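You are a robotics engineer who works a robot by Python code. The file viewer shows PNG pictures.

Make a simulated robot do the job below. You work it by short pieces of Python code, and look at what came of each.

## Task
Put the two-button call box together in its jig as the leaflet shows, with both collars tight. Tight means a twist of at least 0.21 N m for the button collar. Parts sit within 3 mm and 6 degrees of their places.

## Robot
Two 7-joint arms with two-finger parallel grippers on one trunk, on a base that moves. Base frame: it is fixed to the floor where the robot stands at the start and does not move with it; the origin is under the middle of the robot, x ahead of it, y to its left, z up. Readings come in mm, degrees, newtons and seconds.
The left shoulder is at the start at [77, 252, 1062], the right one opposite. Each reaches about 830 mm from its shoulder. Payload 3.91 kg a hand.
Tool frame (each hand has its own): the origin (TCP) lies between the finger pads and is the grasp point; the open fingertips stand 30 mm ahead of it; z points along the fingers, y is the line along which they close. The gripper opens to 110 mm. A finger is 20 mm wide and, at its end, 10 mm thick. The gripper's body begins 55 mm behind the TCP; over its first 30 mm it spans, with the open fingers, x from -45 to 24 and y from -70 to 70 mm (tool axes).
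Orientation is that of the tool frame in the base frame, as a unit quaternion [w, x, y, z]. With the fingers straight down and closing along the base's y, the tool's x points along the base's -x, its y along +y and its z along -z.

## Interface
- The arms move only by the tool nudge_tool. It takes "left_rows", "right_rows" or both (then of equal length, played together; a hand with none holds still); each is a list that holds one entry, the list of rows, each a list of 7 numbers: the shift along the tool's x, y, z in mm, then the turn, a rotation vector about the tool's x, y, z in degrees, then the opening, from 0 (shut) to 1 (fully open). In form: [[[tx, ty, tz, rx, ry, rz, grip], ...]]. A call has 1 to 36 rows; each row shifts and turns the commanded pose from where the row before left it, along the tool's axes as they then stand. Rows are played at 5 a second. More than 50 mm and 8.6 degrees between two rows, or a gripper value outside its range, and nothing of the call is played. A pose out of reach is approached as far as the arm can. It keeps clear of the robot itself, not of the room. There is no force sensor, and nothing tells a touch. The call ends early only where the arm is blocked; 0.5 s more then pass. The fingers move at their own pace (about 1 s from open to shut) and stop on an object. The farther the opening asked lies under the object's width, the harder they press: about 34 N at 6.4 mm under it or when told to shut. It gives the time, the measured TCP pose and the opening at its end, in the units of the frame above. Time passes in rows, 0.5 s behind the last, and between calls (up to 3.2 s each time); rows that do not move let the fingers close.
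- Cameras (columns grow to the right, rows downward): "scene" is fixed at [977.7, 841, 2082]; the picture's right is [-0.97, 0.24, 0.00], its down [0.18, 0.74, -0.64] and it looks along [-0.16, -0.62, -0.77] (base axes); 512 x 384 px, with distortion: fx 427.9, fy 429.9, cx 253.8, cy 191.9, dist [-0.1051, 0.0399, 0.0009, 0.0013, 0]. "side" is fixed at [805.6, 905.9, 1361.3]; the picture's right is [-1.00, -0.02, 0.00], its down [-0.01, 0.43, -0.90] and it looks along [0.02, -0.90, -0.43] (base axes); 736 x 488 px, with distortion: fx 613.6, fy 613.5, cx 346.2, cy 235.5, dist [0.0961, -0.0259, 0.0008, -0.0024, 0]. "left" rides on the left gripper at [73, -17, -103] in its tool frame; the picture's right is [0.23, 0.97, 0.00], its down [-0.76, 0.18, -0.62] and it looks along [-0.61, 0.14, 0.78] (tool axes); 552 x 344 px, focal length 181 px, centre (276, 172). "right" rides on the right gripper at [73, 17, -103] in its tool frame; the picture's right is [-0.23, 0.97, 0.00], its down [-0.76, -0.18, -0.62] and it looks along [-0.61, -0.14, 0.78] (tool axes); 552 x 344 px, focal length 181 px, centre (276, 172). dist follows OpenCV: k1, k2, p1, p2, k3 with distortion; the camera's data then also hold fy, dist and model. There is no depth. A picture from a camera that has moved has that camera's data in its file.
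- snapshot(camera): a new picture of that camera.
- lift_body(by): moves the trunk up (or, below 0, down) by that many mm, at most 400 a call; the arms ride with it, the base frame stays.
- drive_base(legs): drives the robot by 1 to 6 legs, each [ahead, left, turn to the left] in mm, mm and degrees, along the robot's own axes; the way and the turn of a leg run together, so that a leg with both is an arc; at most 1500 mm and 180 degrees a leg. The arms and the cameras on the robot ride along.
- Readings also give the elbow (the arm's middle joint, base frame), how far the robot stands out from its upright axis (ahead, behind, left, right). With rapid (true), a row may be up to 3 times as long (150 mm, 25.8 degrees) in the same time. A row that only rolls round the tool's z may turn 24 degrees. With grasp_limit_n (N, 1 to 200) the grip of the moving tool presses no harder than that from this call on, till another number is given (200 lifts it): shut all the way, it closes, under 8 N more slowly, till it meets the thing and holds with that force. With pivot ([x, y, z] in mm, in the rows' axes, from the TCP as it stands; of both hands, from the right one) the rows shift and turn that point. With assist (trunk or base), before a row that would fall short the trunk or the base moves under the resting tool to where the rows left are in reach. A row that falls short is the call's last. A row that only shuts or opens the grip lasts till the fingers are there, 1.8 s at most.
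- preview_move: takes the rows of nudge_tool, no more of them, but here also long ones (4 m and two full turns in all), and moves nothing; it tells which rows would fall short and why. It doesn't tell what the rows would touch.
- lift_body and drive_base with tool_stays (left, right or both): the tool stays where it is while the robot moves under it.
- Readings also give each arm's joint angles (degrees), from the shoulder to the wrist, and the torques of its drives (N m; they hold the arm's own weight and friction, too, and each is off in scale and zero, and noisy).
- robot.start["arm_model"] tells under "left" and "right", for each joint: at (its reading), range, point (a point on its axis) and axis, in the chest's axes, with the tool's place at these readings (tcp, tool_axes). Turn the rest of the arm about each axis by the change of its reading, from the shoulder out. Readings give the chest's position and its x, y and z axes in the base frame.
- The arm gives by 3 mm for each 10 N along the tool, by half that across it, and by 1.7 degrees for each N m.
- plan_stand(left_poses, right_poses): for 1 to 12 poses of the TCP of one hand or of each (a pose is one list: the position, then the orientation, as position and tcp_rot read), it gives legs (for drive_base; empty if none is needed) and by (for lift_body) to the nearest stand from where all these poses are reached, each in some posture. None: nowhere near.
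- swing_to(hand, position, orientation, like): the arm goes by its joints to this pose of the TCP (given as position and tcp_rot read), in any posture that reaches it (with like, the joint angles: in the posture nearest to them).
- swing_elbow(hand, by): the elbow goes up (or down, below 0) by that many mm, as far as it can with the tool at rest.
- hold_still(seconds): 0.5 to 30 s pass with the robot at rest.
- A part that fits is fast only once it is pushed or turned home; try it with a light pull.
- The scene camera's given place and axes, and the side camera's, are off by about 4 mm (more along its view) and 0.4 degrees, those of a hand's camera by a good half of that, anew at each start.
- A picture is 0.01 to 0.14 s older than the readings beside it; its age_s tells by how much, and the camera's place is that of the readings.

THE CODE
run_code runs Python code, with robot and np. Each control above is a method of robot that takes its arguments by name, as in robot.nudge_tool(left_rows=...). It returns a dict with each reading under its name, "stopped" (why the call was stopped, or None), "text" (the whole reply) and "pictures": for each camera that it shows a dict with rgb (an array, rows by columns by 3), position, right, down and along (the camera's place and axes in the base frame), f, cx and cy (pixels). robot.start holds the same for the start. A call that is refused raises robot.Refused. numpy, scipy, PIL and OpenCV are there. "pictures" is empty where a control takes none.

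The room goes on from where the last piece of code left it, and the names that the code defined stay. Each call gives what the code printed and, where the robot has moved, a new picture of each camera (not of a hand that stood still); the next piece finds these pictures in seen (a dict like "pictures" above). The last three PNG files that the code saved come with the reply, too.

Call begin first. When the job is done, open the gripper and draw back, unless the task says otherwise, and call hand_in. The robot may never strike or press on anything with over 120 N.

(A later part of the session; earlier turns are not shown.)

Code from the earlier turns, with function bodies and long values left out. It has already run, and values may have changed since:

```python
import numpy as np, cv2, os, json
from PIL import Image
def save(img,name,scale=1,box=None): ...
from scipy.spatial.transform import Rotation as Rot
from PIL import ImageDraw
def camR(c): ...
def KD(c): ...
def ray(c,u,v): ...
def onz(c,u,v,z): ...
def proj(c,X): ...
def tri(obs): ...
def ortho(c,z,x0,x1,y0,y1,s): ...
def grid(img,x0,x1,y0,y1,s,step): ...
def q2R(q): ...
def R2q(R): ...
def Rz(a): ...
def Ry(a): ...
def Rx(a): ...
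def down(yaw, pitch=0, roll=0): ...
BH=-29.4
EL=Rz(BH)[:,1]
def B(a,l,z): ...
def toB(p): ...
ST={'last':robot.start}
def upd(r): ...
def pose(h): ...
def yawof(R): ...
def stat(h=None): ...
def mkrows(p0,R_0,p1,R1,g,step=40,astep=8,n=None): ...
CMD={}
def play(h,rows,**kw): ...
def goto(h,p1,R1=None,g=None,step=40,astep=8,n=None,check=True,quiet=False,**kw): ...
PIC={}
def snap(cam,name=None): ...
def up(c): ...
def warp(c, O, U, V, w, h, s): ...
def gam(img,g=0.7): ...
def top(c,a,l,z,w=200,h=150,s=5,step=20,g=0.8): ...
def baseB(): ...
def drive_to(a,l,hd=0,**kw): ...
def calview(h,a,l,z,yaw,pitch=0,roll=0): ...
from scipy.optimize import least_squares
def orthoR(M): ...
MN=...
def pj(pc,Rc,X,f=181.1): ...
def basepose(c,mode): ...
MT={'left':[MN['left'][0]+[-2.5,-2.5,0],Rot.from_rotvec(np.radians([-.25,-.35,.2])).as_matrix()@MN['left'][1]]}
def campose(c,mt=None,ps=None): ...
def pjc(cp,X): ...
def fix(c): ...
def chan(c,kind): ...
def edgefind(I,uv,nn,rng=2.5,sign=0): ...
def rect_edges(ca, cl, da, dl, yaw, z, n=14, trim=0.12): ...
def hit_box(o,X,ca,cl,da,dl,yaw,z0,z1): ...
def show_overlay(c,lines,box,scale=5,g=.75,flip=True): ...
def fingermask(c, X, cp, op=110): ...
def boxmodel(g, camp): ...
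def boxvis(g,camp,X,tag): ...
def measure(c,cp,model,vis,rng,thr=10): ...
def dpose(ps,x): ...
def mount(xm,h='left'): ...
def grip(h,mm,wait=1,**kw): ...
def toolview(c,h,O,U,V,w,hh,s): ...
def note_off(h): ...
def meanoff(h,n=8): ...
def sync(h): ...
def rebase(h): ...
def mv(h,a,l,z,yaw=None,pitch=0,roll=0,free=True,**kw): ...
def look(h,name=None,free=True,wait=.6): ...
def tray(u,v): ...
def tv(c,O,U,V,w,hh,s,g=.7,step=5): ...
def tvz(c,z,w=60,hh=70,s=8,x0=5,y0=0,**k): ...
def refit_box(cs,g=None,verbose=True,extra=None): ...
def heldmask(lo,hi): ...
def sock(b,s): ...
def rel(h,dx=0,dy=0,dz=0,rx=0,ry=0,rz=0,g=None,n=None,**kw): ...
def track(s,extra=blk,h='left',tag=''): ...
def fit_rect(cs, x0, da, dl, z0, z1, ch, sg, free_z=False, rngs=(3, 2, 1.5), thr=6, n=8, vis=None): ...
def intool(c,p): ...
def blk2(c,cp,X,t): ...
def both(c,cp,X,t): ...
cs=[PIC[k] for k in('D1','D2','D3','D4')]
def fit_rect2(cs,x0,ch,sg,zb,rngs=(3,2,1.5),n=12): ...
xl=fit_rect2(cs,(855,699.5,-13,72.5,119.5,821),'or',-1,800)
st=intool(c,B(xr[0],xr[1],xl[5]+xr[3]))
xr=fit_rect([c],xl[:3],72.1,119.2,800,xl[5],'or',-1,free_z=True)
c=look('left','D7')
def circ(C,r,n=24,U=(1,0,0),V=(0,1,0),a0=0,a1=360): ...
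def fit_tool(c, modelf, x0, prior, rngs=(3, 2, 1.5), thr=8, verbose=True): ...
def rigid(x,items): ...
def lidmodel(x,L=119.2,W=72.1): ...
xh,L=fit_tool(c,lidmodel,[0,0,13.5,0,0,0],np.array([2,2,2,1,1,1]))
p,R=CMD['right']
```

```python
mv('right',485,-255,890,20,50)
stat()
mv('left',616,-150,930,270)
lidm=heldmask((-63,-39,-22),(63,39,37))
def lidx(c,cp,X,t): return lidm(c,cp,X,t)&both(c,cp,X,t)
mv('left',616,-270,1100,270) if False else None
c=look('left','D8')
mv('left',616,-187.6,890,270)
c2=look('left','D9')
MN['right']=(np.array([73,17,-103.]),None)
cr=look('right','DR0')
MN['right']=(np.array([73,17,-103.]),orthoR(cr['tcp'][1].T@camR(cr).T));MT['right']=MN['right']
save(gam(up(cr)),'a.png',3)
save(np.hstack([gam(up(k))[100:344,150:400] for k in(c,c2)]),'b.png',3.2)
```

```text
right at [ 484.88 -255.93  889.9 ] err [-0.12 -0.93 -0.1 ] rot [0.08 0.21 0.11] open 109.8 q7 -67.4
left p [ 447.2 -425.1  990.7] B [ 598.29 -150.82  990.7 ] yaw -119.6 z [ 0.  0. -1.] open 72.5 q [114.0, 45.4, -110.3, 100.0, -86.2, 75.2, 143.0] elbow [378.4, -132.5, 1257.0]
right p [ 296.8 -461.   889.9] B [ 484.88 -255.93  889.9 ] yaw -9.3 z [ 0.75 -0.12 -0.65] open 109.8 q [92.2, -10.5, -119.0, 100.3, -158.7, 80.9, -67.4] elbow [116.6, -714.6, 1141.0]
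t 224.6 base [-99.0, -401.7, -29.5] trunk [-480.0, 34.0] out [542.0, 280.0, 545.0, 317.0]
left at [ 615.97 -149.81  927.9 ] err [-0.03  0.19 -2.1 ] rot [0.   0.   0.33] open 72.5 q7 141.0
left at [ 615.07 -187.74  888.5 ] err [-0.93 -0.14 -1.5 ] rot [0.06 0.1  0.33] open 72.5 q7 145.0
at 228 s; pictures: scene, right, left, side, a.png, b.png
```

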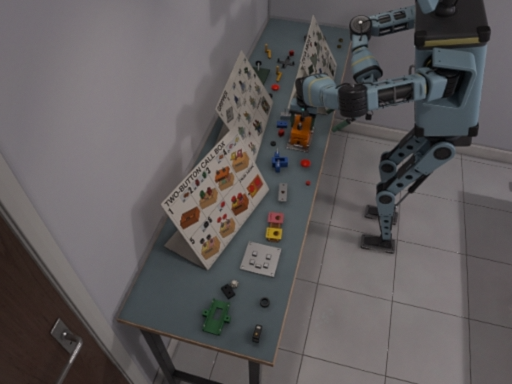

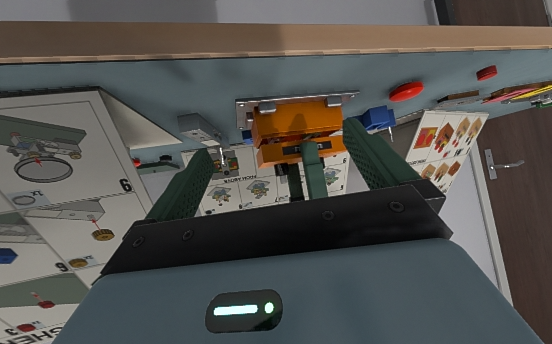

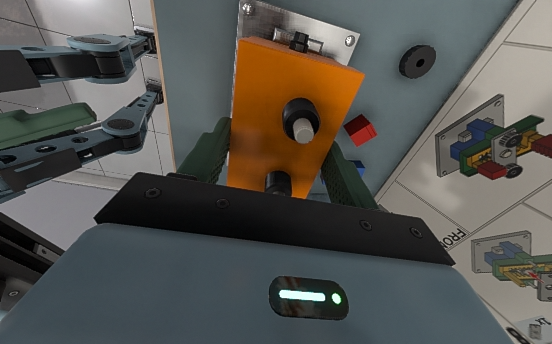

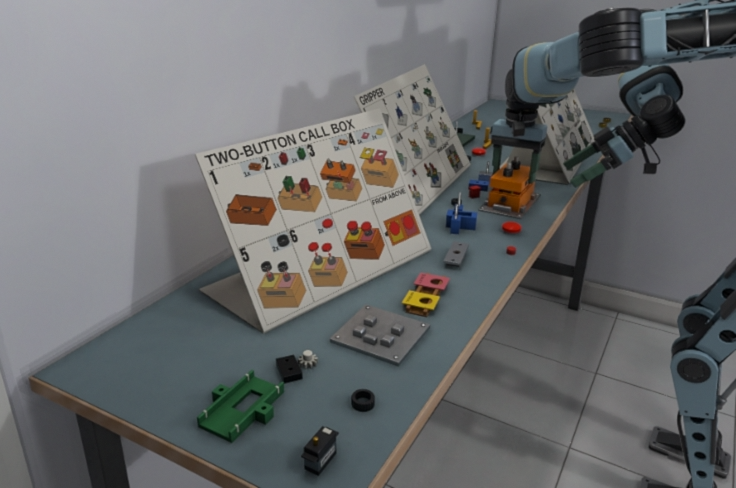

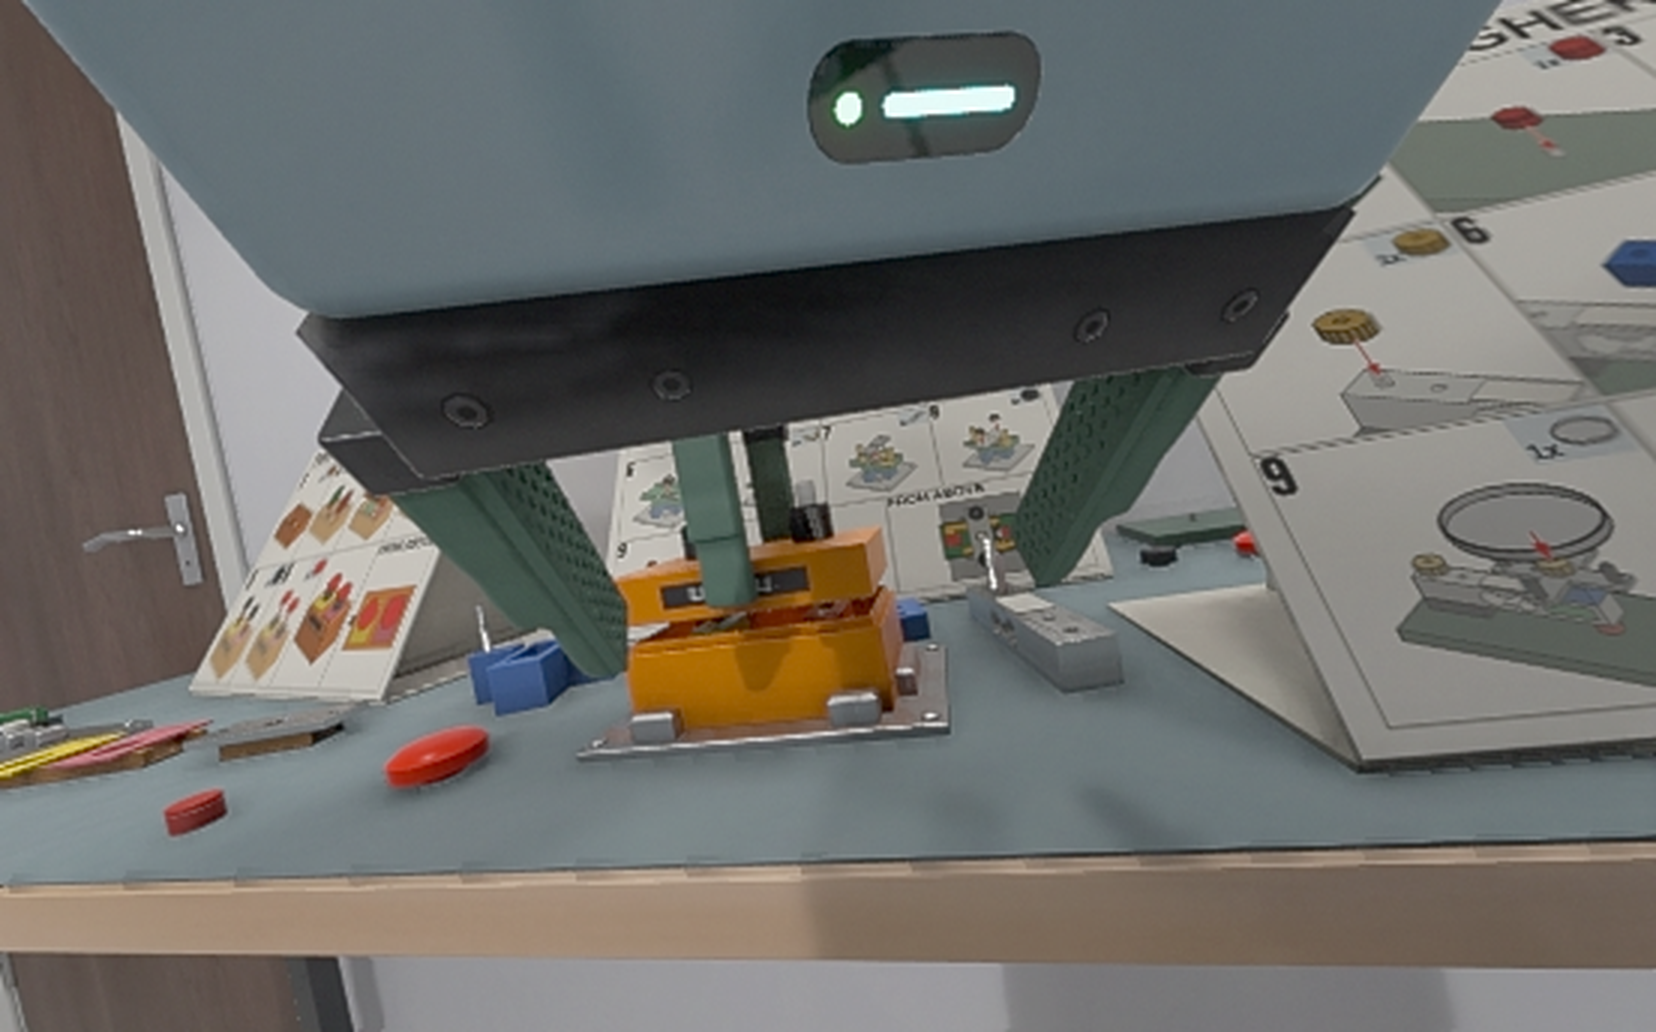

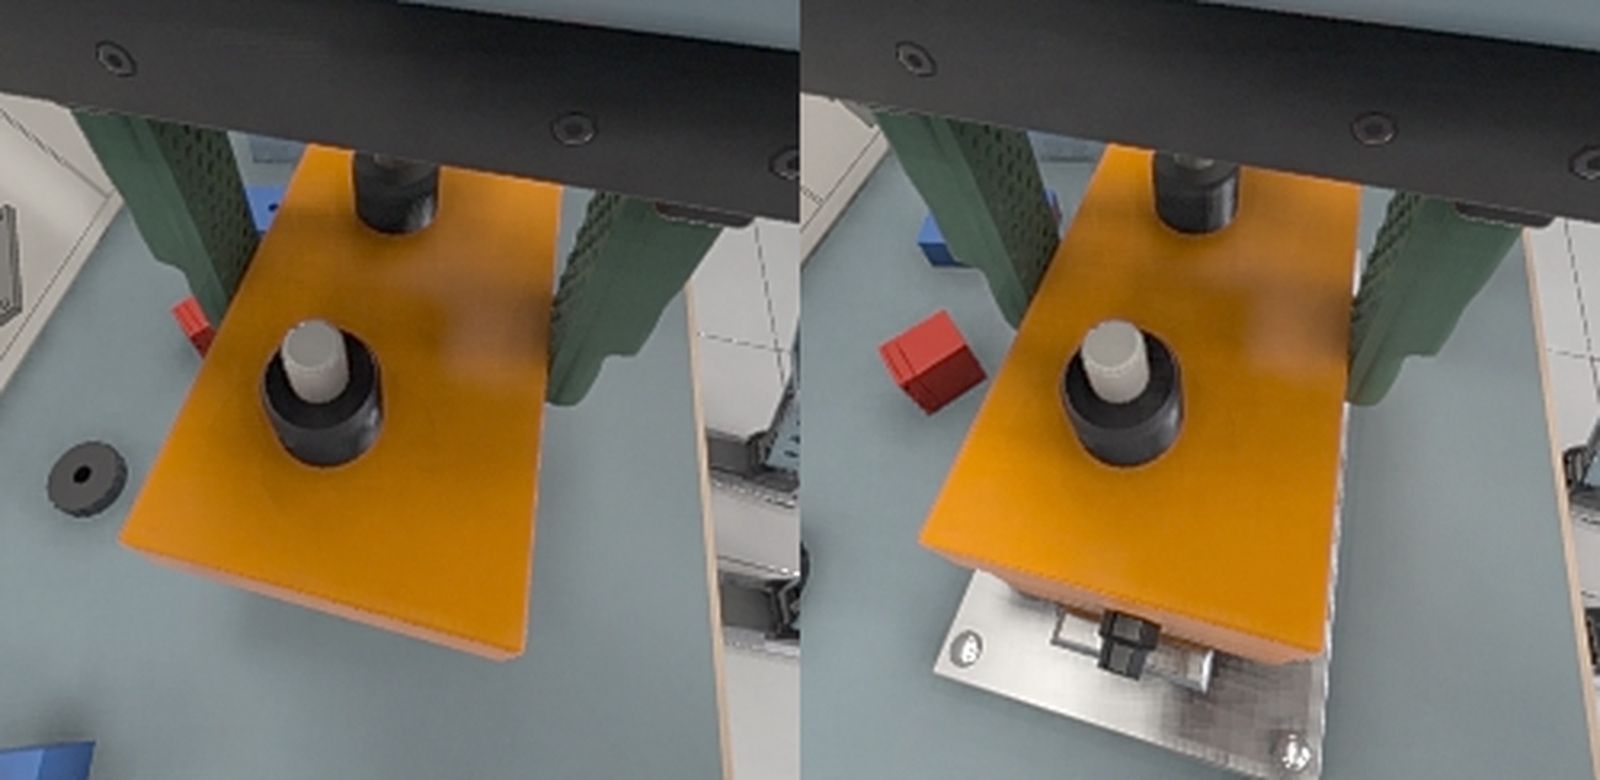

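```python
def front(c,a,l,z,w=150,hh=90,s=8,step=10,g=.75):
    im=Image.fromarray(gam(warp(fix(c) if 'use' in c else c,B(a,l,z),-EL,[0,0,-1],w,hh,s),g));d=ImageDraw.Draw(im,'RGBA')
    if step:
      for x in np.arange(np.ceil((z-hh/2)/step)*step,z+hh/2,step):
        v=(z+hh/2-x)*s; d.line([(0,v),(im.width,v)],fill=(255,255,255,50));d.text((2,v),str(int(x)),fill=(255,255,0,255))
      for y in np.arange(np.ceil((l-w/2)/step)*step,l+w/2,step):
        u=(l+w/2-y)*s; d.line([(u,0),(u,im.height)],fill=(255,255,255,50));d.text((u+2,2),str(int(y)),fill=(255,255,0,255))
    return np.array(im)
def jigx(c,cp,X,t): return lidm(c,cp,X,t)&(t=='jig')
def trackbox(extra=jigx,h='left',tag='',wait=0):
    c=look(h,'last',wait=wait);b=refit_box([c],extra=extra,verbose=False)
    st=intool(c,B(b['a'],b['l'],b['zr']))
    print(tag,'cmd',toB(CMD[h][0]),'meas',toB(c['tcp'][0]),'box in tool',st,'dyaw %.2f'%((b['yaw']-(yawof(c['use'][1])-BH)+45)%90-45),'tq',ST['last'][h+'_joint torques'][:6],'op',c['op']);return c,b,st
refit_box([PIC['D9']],extra=jigx)
c,b,st=trackbox()
rel('left',0,0,7);c,b,st=trackbox()
cr=look('right','DR1')
save(front(cr,580,-187,845,s=9),'a.png')
save(tvz(c,st[2]+37,w=130,hh=60,s=9,x0=65),'b.png')
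```

```text
box shift a,l,z,yaw [-0.24  0.03  0.21 -0.11] n 24 med 0.02
 cmd [ 615.77 -187.63  889.62] meas [ 615.3  -187.72  888.7 ] box in tool [ 0.31  0.01 47.9 ] dyaw -0.28 tq [18.67, -0.47, 10.2, -0.18, -0.11, 0.02] op 72.5
 cmd [ 615.77 -187.63  882.63] meas [ 616.76 -187.47  882.6 ] box in tool [ 0.32 -0.04 41.8 ] dyaw -0.31 tq [17.8, -0.24, 9.98, -0.95, -0.1, -0.05] op 72.5
at 230 s; pictures: scene, left, side, a.png, b.png
```

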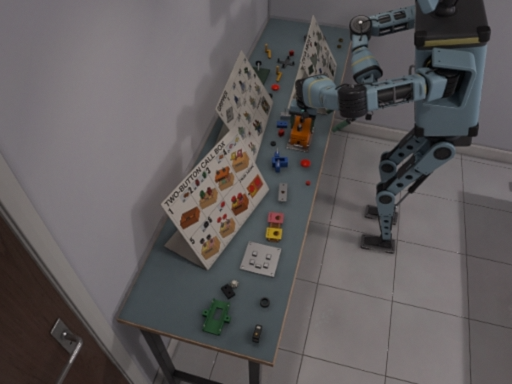

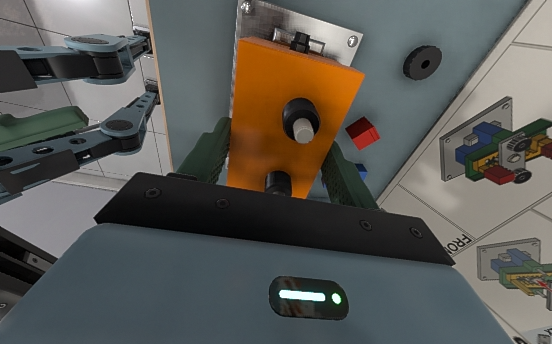

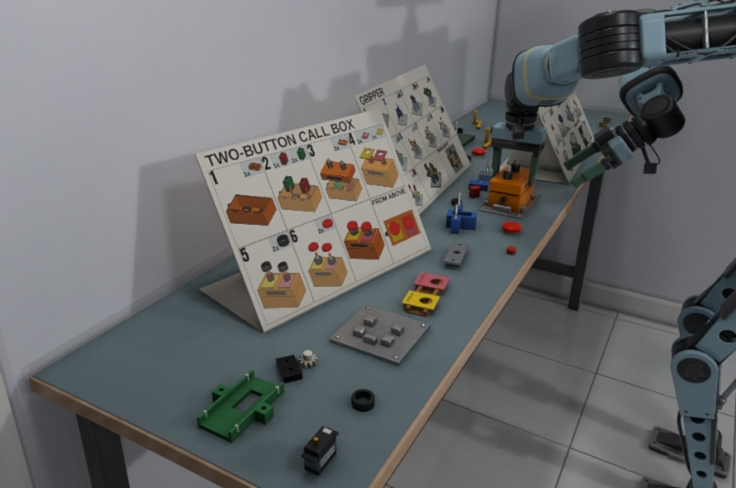

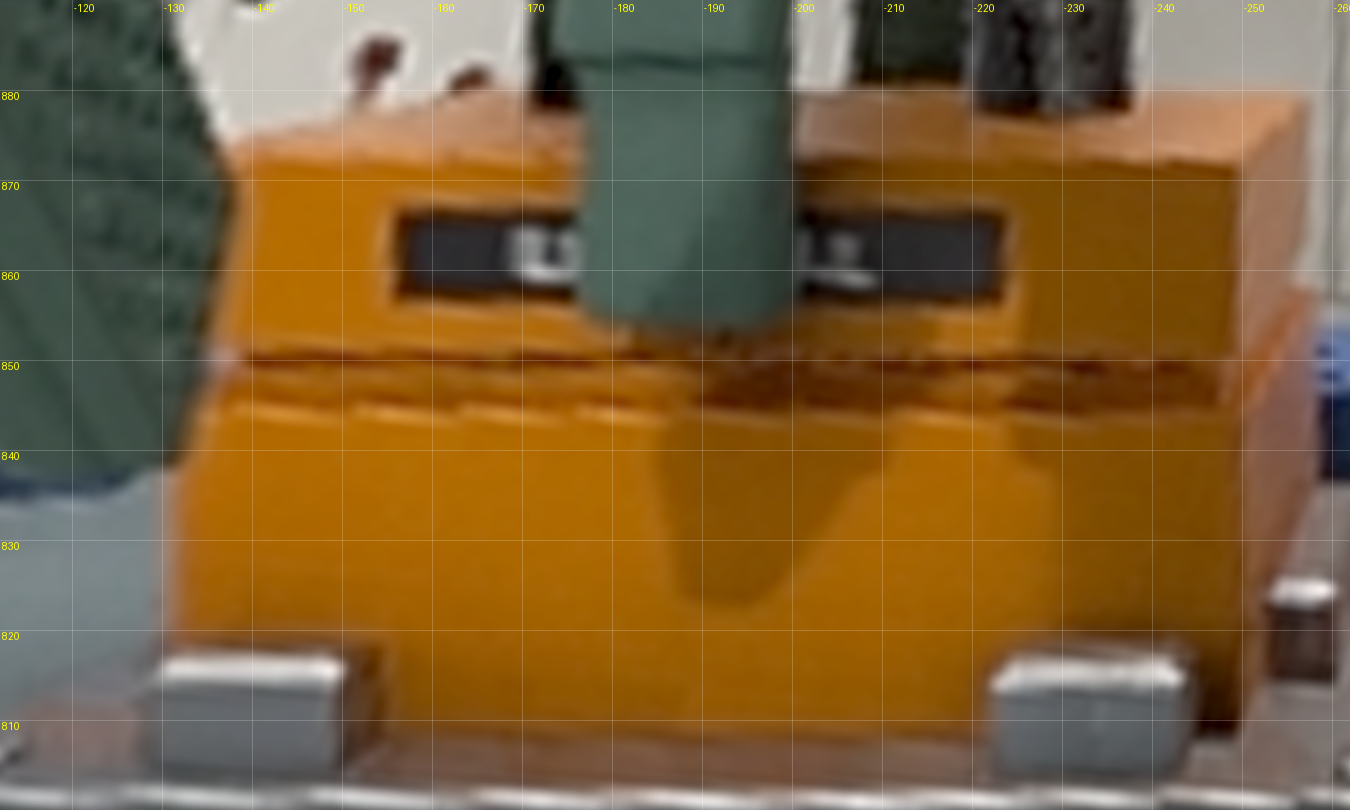

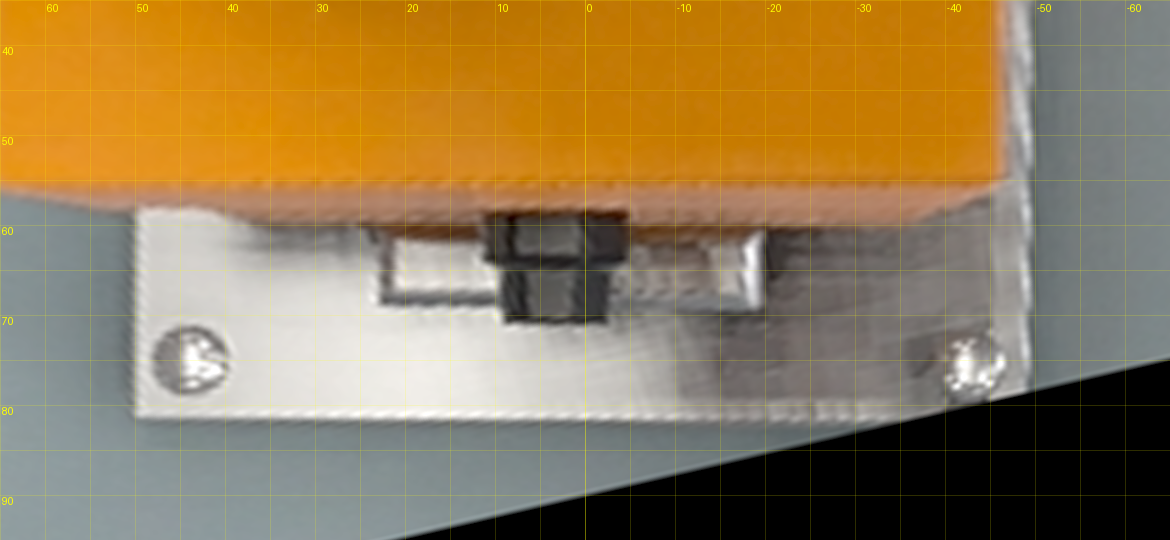

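```python
rel('left',-0.3,0,1.5,rz=0.3);trackbox()
for i in range(5):
    rel('left',0,0,1.5);c,b,st=trackbox()
cr=look('right','DR2')
save(front(cr,580,-187,845,s=9),'a.png')
xh,L=fit_tool(c,lidmodel,[0,0,13.5,0,0,0],np.array([2,2,2,1,1,1]))
```

```text
cmd [ 615.77 -187.93  881.12] meas [ 615.98 -187.11  881.4 ] box in tool [ 0.28  0.17 40.06] dyaw 0.19 tq [18.6, -0.93, 10.4, -0.84, -0.24, -0.01] op 72.5
 cmd [ 615.76 -187.93  879.62] meas [ 615.44 -187.99  879.6 ] box in tool [ 0.49 -0.01 38.53] dyaw 0.25 tq [18.14, 0.19, 10.42, -0.92, -0.04, 0.13] op 72.5
 cmd [ 615.76 -187.93  878.12] meas [ 614.94 -187.7   878.7 ] box in tool [ 0.49 -0.03 36.91] dyaw 0.17 tq [18.44, -0.01, 10.37, -0.63, -0.17, 0.24] op 72.5
 cmd [ 615.76 -187.93  876.62] meas [ 614.15 -188.95  877.4 ] box in tool [ 0.47  0.1  35.86] dyaw 0.21 tq [18.65, 0.58, 10.68, -0.36, -0.06, 0.04] op 72.5
 cmd [ 615.76 -187.93  875.12] meas [ 614.28 -188.98  877.3 ] box in tool [ 0.49  0.17 35.92] dyaw 0.22 tq [16.93, -1.0, 9.54, -0.08, 0.0, -0.03] op 72.5
 cmd [ 615.76 -187.93  873.62] meas [ 614.28 -188.98  877.3 ] box in tool [ 0.59  0.21 35.89] dyaw 0.25 tq [14.27, -0.89, 8.19, -0.83, -0.26, -0.3] op 72.5
in tool [-0.47 -0.13 13.17 -0.17  0.22 -0.17] n 47 med 0.04
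at 233 s; pictures: scene, left, side, a.png
```

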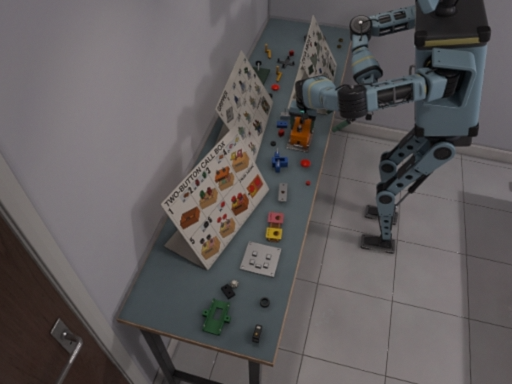

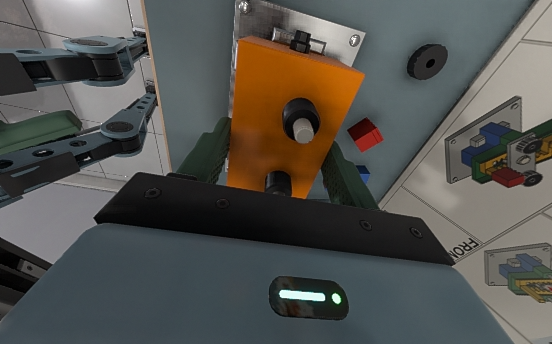

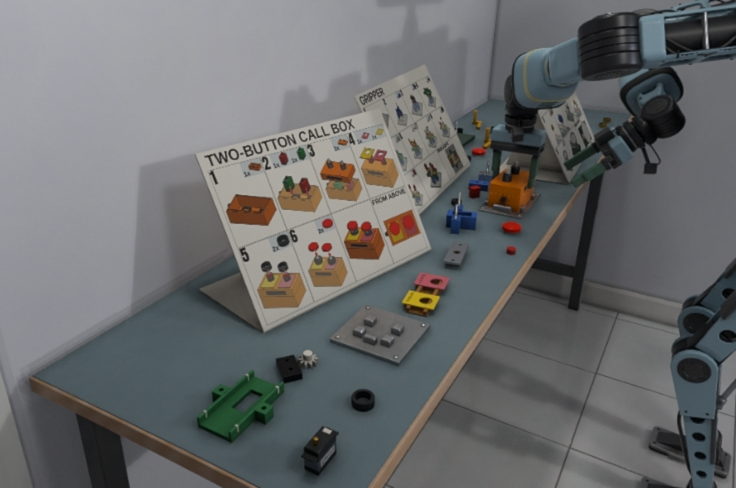

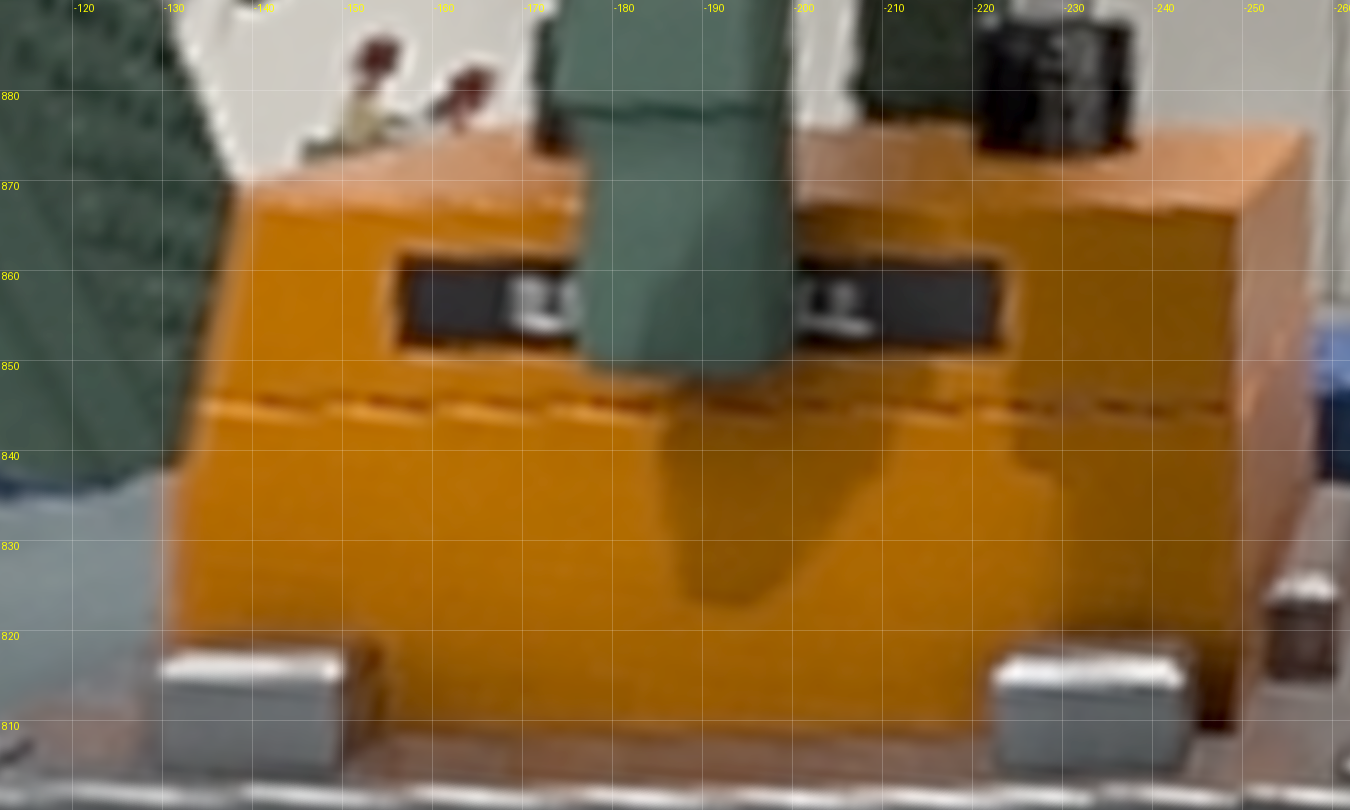

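```python
for i in range(5):
    rel('left',0,0,1.5);c,b,st=trackbox()
cr=look('right','DR3')
save(front(cr,580,-187,845,s=9),'a.png')
xh,L=fit_tool(c,lidmodel,[0,0,13.5,0,0,0],np.array([2,2,2,1,1,1]))
```

```text
cmd [ 615.76 -187.93  872.12] meas [ 614.28 -188.98  877.3 ] box in tool [ 0.67  0.16 35.97] dyaw 0.22 tq [14.52, -1.96, 7.38, -0.93, -0.14, -0.41] op 72.5
 cmd [ 615.76 -187.93  870.62] meas [ 614.33 -189.07  877.3 ] box in tool [ 0.67  0.18 35.98] dyaw 0.24 tq [13.54, -0.85, 7.45, -0.86, -0.23, -0.43] op 72.5
 cmd [ 615.76 -187.93  869.12] meas [ 614.03 -189.35  877.4 ] box in tool [ 0.94  0.24 35.37] dyaw 0.24 tq [11.33, -0.68, 5.27, 0.3, -0.48, -0.76] op 72.5
 cmd [ 615.76 -187.93  867.62] meas [ 614.08 -189.44  877.4 ] box in tool [ 0.96  0.24 35.45] dyaw 0.25 tq [11.22, -2.15, 5.11, -0.92, -0.61, -0.97] op 72.5
 cmd [ 615.76 -187.93  866.12] meas [ 614.08 -189.44  877.4 ] box in tool [ 0.99  0.23 35.5 ] dyaw 0.25 tq [8.99, -2.04, 4.07, -1.0, -0.46, -1.06] op 72.5
in tool [-0.49 -0.14 13.17 -0.21  0.24 -0.16] n 47 med 0.05
at 236 s; pictures: scene, side, a.png
```

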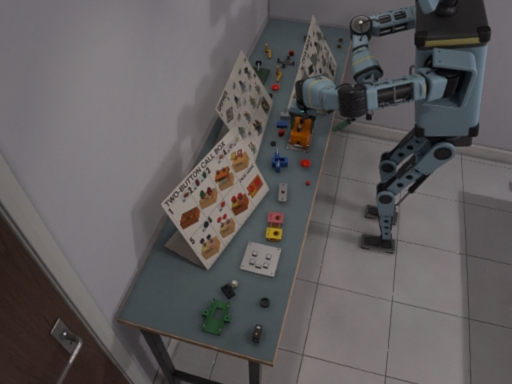

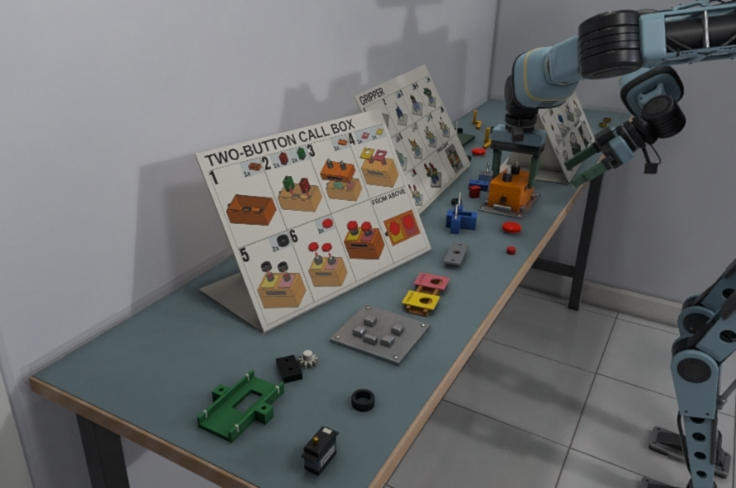

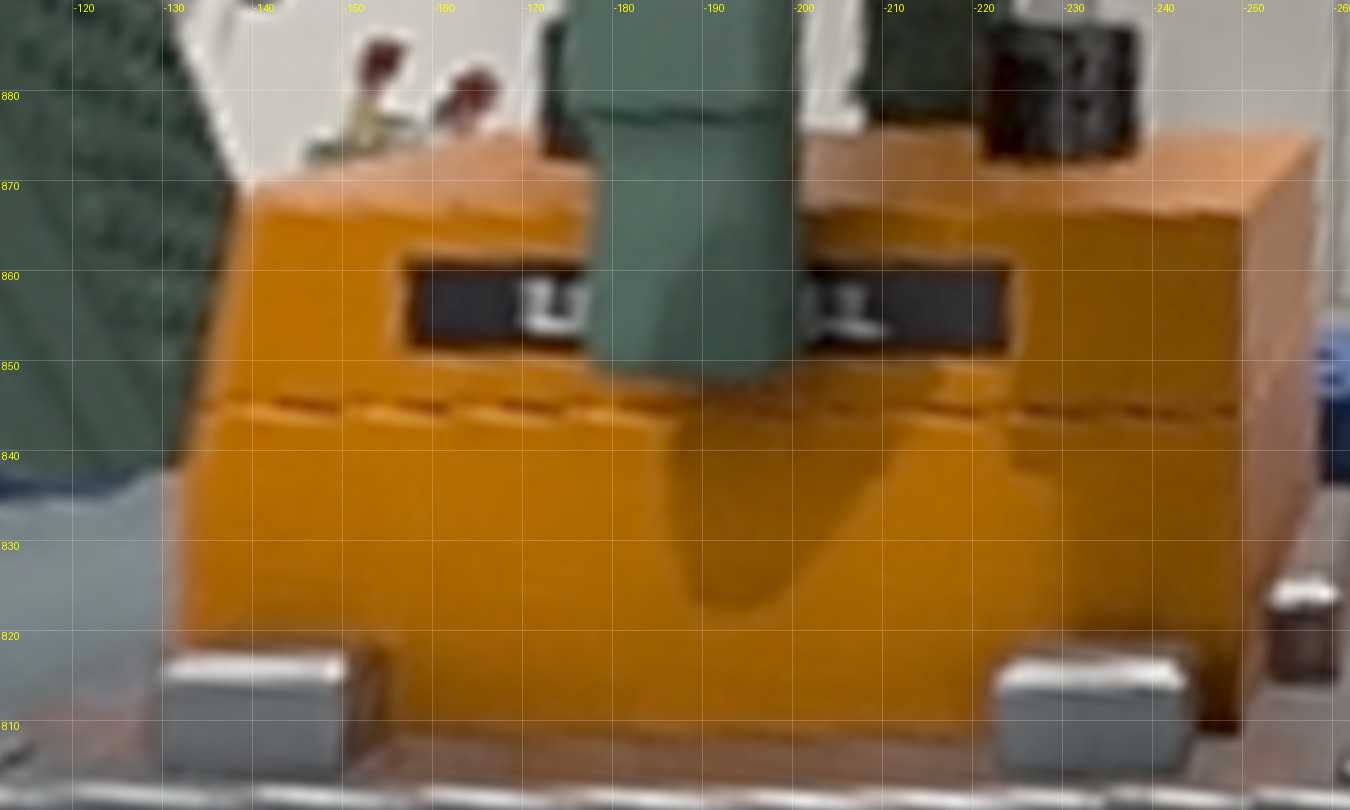

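```python
rel('left',0,0,-10.3,step=4);trackbox(tag='neutral')
rel('left',0,0,-3);trackbox(tag='pull')
cr=look('right','DR4')
rel('left',0,0,6);trackbox(tag='down')
rel('left',0,0,-2.6);trackbox(tag='neutral')
cr2=look('right','DR5')
save(np.vstack([front(k,580,-187,840,s=9,hh=75) for k in(cr,cr2)]),'a.png')
```

```text
neutral cmd [ 615.76 -187.93  876.42] meas [ 614.01 -188.91  877.5 ] box in tool [ 0.52  0.18 35.66] dyaw 0.22 tq [18.15, 0.17, 9.96, -1.0, -0.3, 0.3] op 72.5
pull cmd [ 615.76 -187.93  879.42] meas [ 616.1  -187.73  880.4 ] box in tool [ 0.6   0.28 39.34] dyaw 0.20 tq [18.73, 0.89, 10.74, -0.94, -0.1, 0.13] op 72.5
down cmd [ 615.76 -187.93  873.42] meas [ 616.33 -187.72  877.3 ] box in tool [ 0.59  0.09 36.19] dyaw 0.21 tq [15.93, -0.53, 9.04, 0.03, -0.12, -0.34] op 72.5
neutral cmd [ 615.76 -187.93  876.02] meas [ 616.33 -187.72  877.3 ] box in tool [ 0.61  0.09 36.2 ] dyaw 0.22 tq [18.7, -0.3, 10.85, -0.34, -0.15, 0.07] op 72.5
at 239 s; pictures: scene, side, a.png
```

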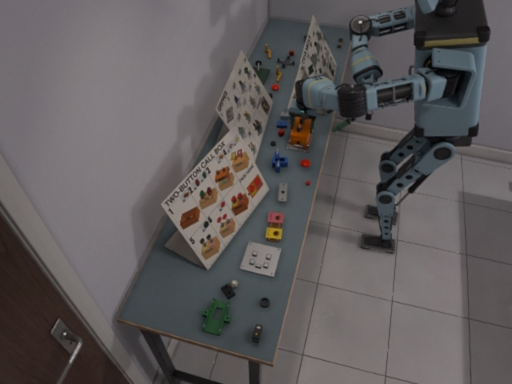

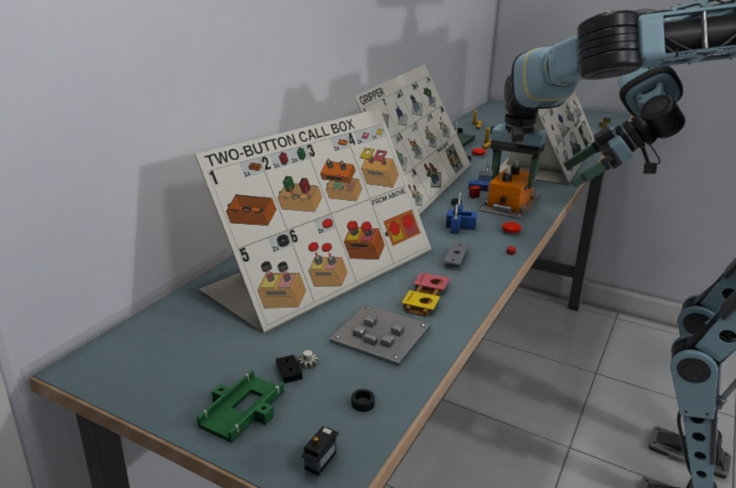

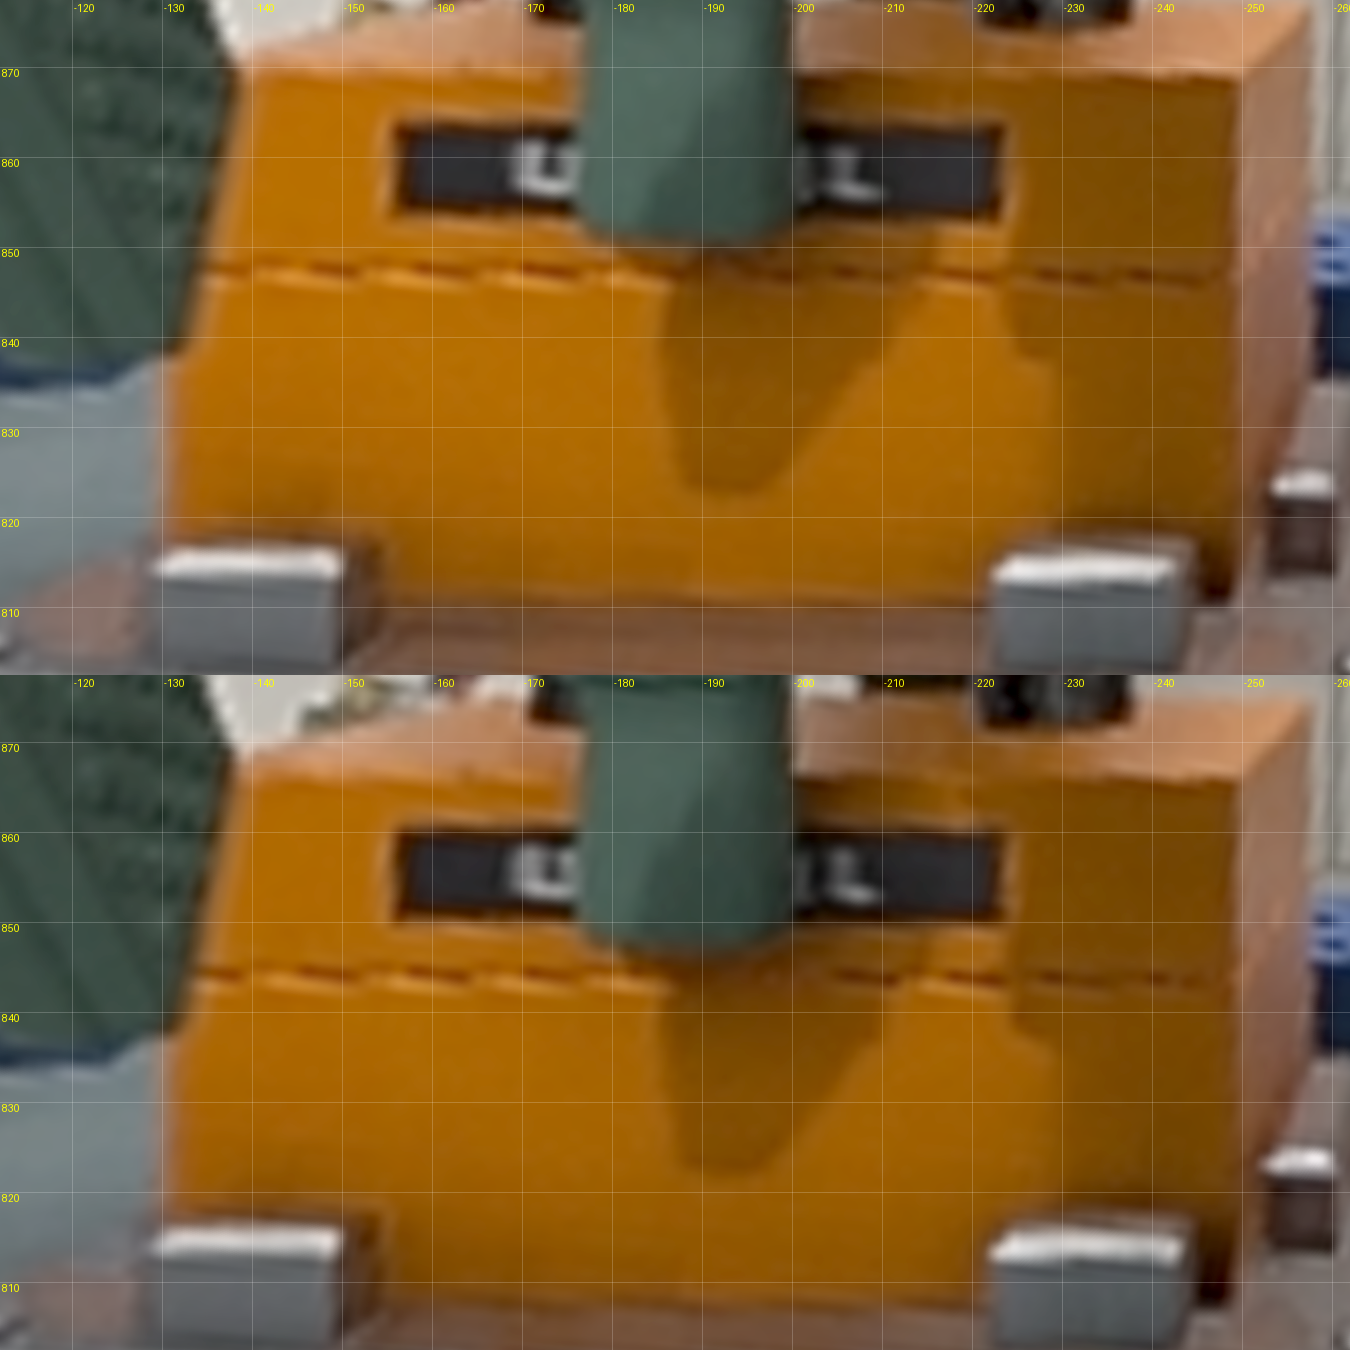

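```python
grip('left',95)
rel('left',0,0,-60,step=20)
mv('left',620,-180,950,270,g=1);look('left','E1')
mv('left',630,-187,950,180);look('left','E2')
mv('left',620,-187,960,90);look('left','E3')
mv('left',640,-187,945,0);look('left','E4')
cs=[PIC['E%d'%i] for i in(1,2,3,4)]
xl=fit_rect2(cs,(615.8,-187.5,0,72.5,119.5,863),'or',-1,800)
cr=look('right','ER')
ims=[top(fix(k),616,-187,xl[5],140,100,6,10) for k in cs]
save(np.vstack([np.hstack(ims[:2]),np.hstack(ims[2:])]),'a.png')
save(front(cr,622,-187,865,s=10,hh=90),'b.png')
```

```text
left opening 95.2
left at [ 620.15 -179.02  950.1 ] err [0.15 0.98 0.1 ] rot [ 0.    0.   -0.09] open 110.0 q7 143.2
left at [ 630.64 -187.46  949.2 ] err [ 0.64 -0.46 -0.8 ] rot [0.05 0.25 0.08] open 110.0 q7 52.6
left at [ 619.42 -186.89  959.9 ] err [-0.58  0.11 -0.1 ] rot [ 0.27  0.24 -0.19] open 110.0 q7 -36.1
left at [ 639.75 -188.75  946.1 ] err [-0.25 -1.75  1.1 ] rot [ 0.03 -0.11  0.08] open 110.0 q7 -128.7
rect [ 616.19 -187.16   -0.08   71.64  118.63  864.04] n 144 med 0.27
at 253 s; pictures: scene, left, side, a.png, b.png
```

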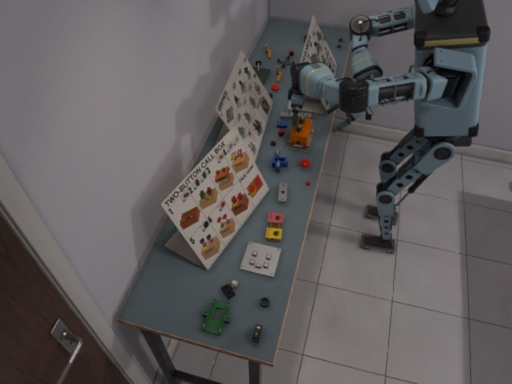

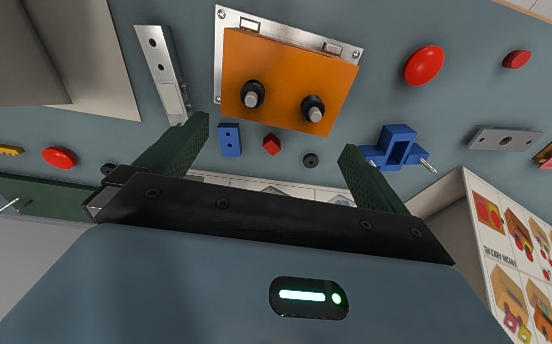

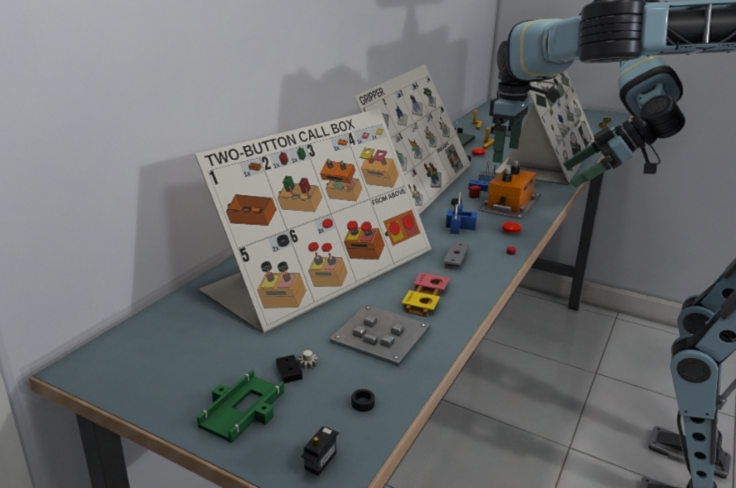

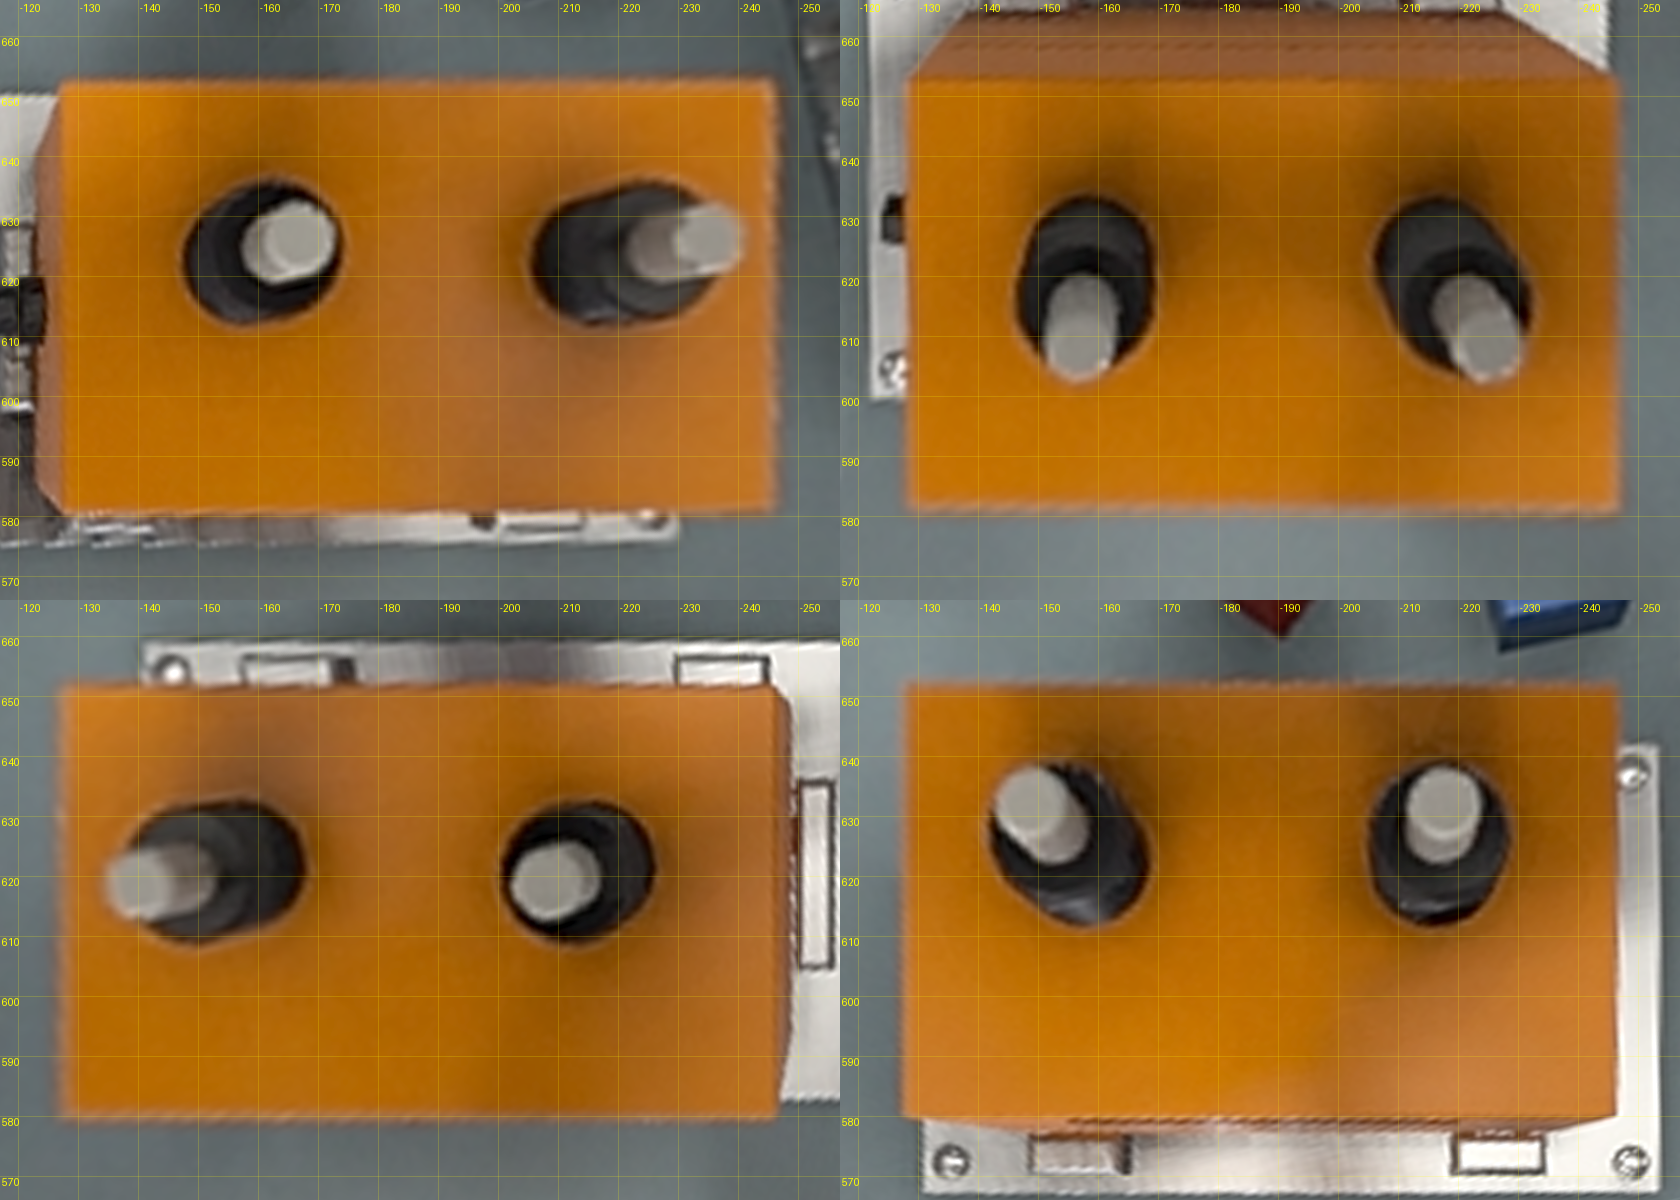

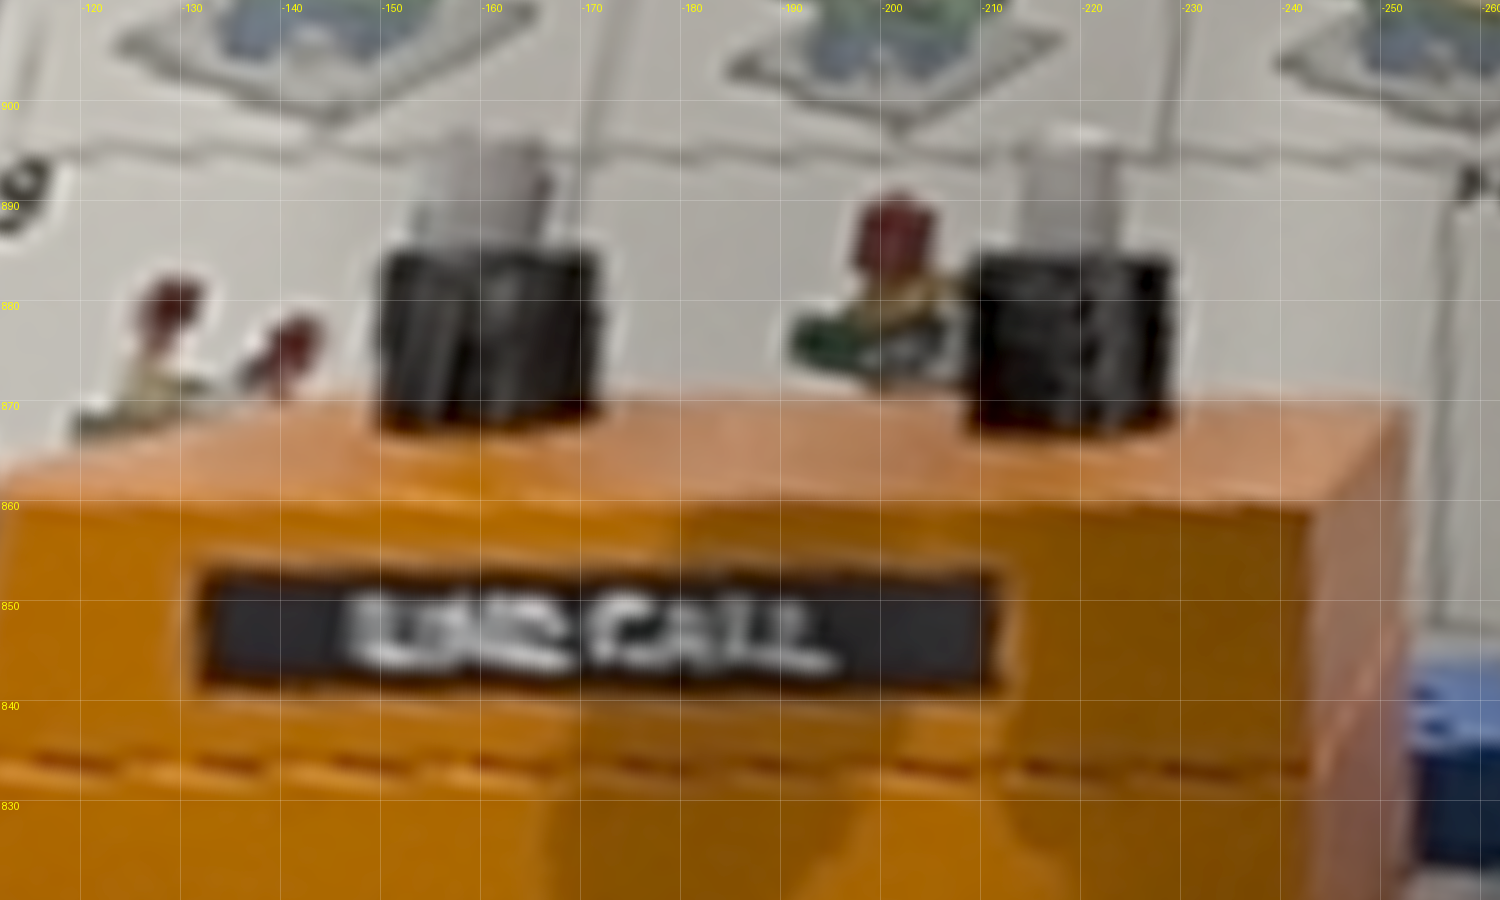

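```python
LID=dict(a=616.1,l=-187.3,yaw=0,zt=863.5)
mv('right',470,-330,990,15,35)
mv('left',580,-150,1010,0)
drive_to(110,90)
mv('left',590,320,930,0);look('left','P1')
mv('left',590,340,900,90);look('left','P2')
mv('left',600,310,900,270);look('left','P3')
cs=[PIC['P%d'%i] for i in(1,2,3)]
save(np.hstack([gam(up(k))[130:344,150:400] for k in cs]),'a.png',2.2)
save(np.vstack([top(fix(k),608,310,814,170,85,6,10) for k in cs]),'b.png')
cr=look('right','PR');save(gam(up(cr)),'c.png',3)
```

```text
right at [ 468.66 -329.81  988.6 ] err [-1.34  0.19 -1.4 ] rot [ 0.16 -0.14 -0.02] open 109.8 q7 -73.2
left at [ 580.06 -150.65 1010.2 ] err [ 0.06 -0.65  0.2 ] rot [ 0.06 -0.22  0.22] open 110.0 q7 -124.1
base (array([108.34,  89.86]), -0.20000000000000284)
left at [590.67 323.07 930.9 ] err [0.67 3.07 0.9 ] rot [ 0.25 -0.05  0.11] open 110.0 q7 -123.4
left at [590.02 339.92 899.7 ] err [ 0.02 -0.08 -0.3 ] rot [-0.16 -0.04  0.33] open 110.0 q7 -35.5
left at [600.24 310.78 899.8 ] err [ 0.24  0.78 -0.2 ] rot [-0.06 -0.1  -0.19] open 110.0 q7 145.7
at 273 s; pictures: scene, right, left, side, a.png, b.png, c.png
```

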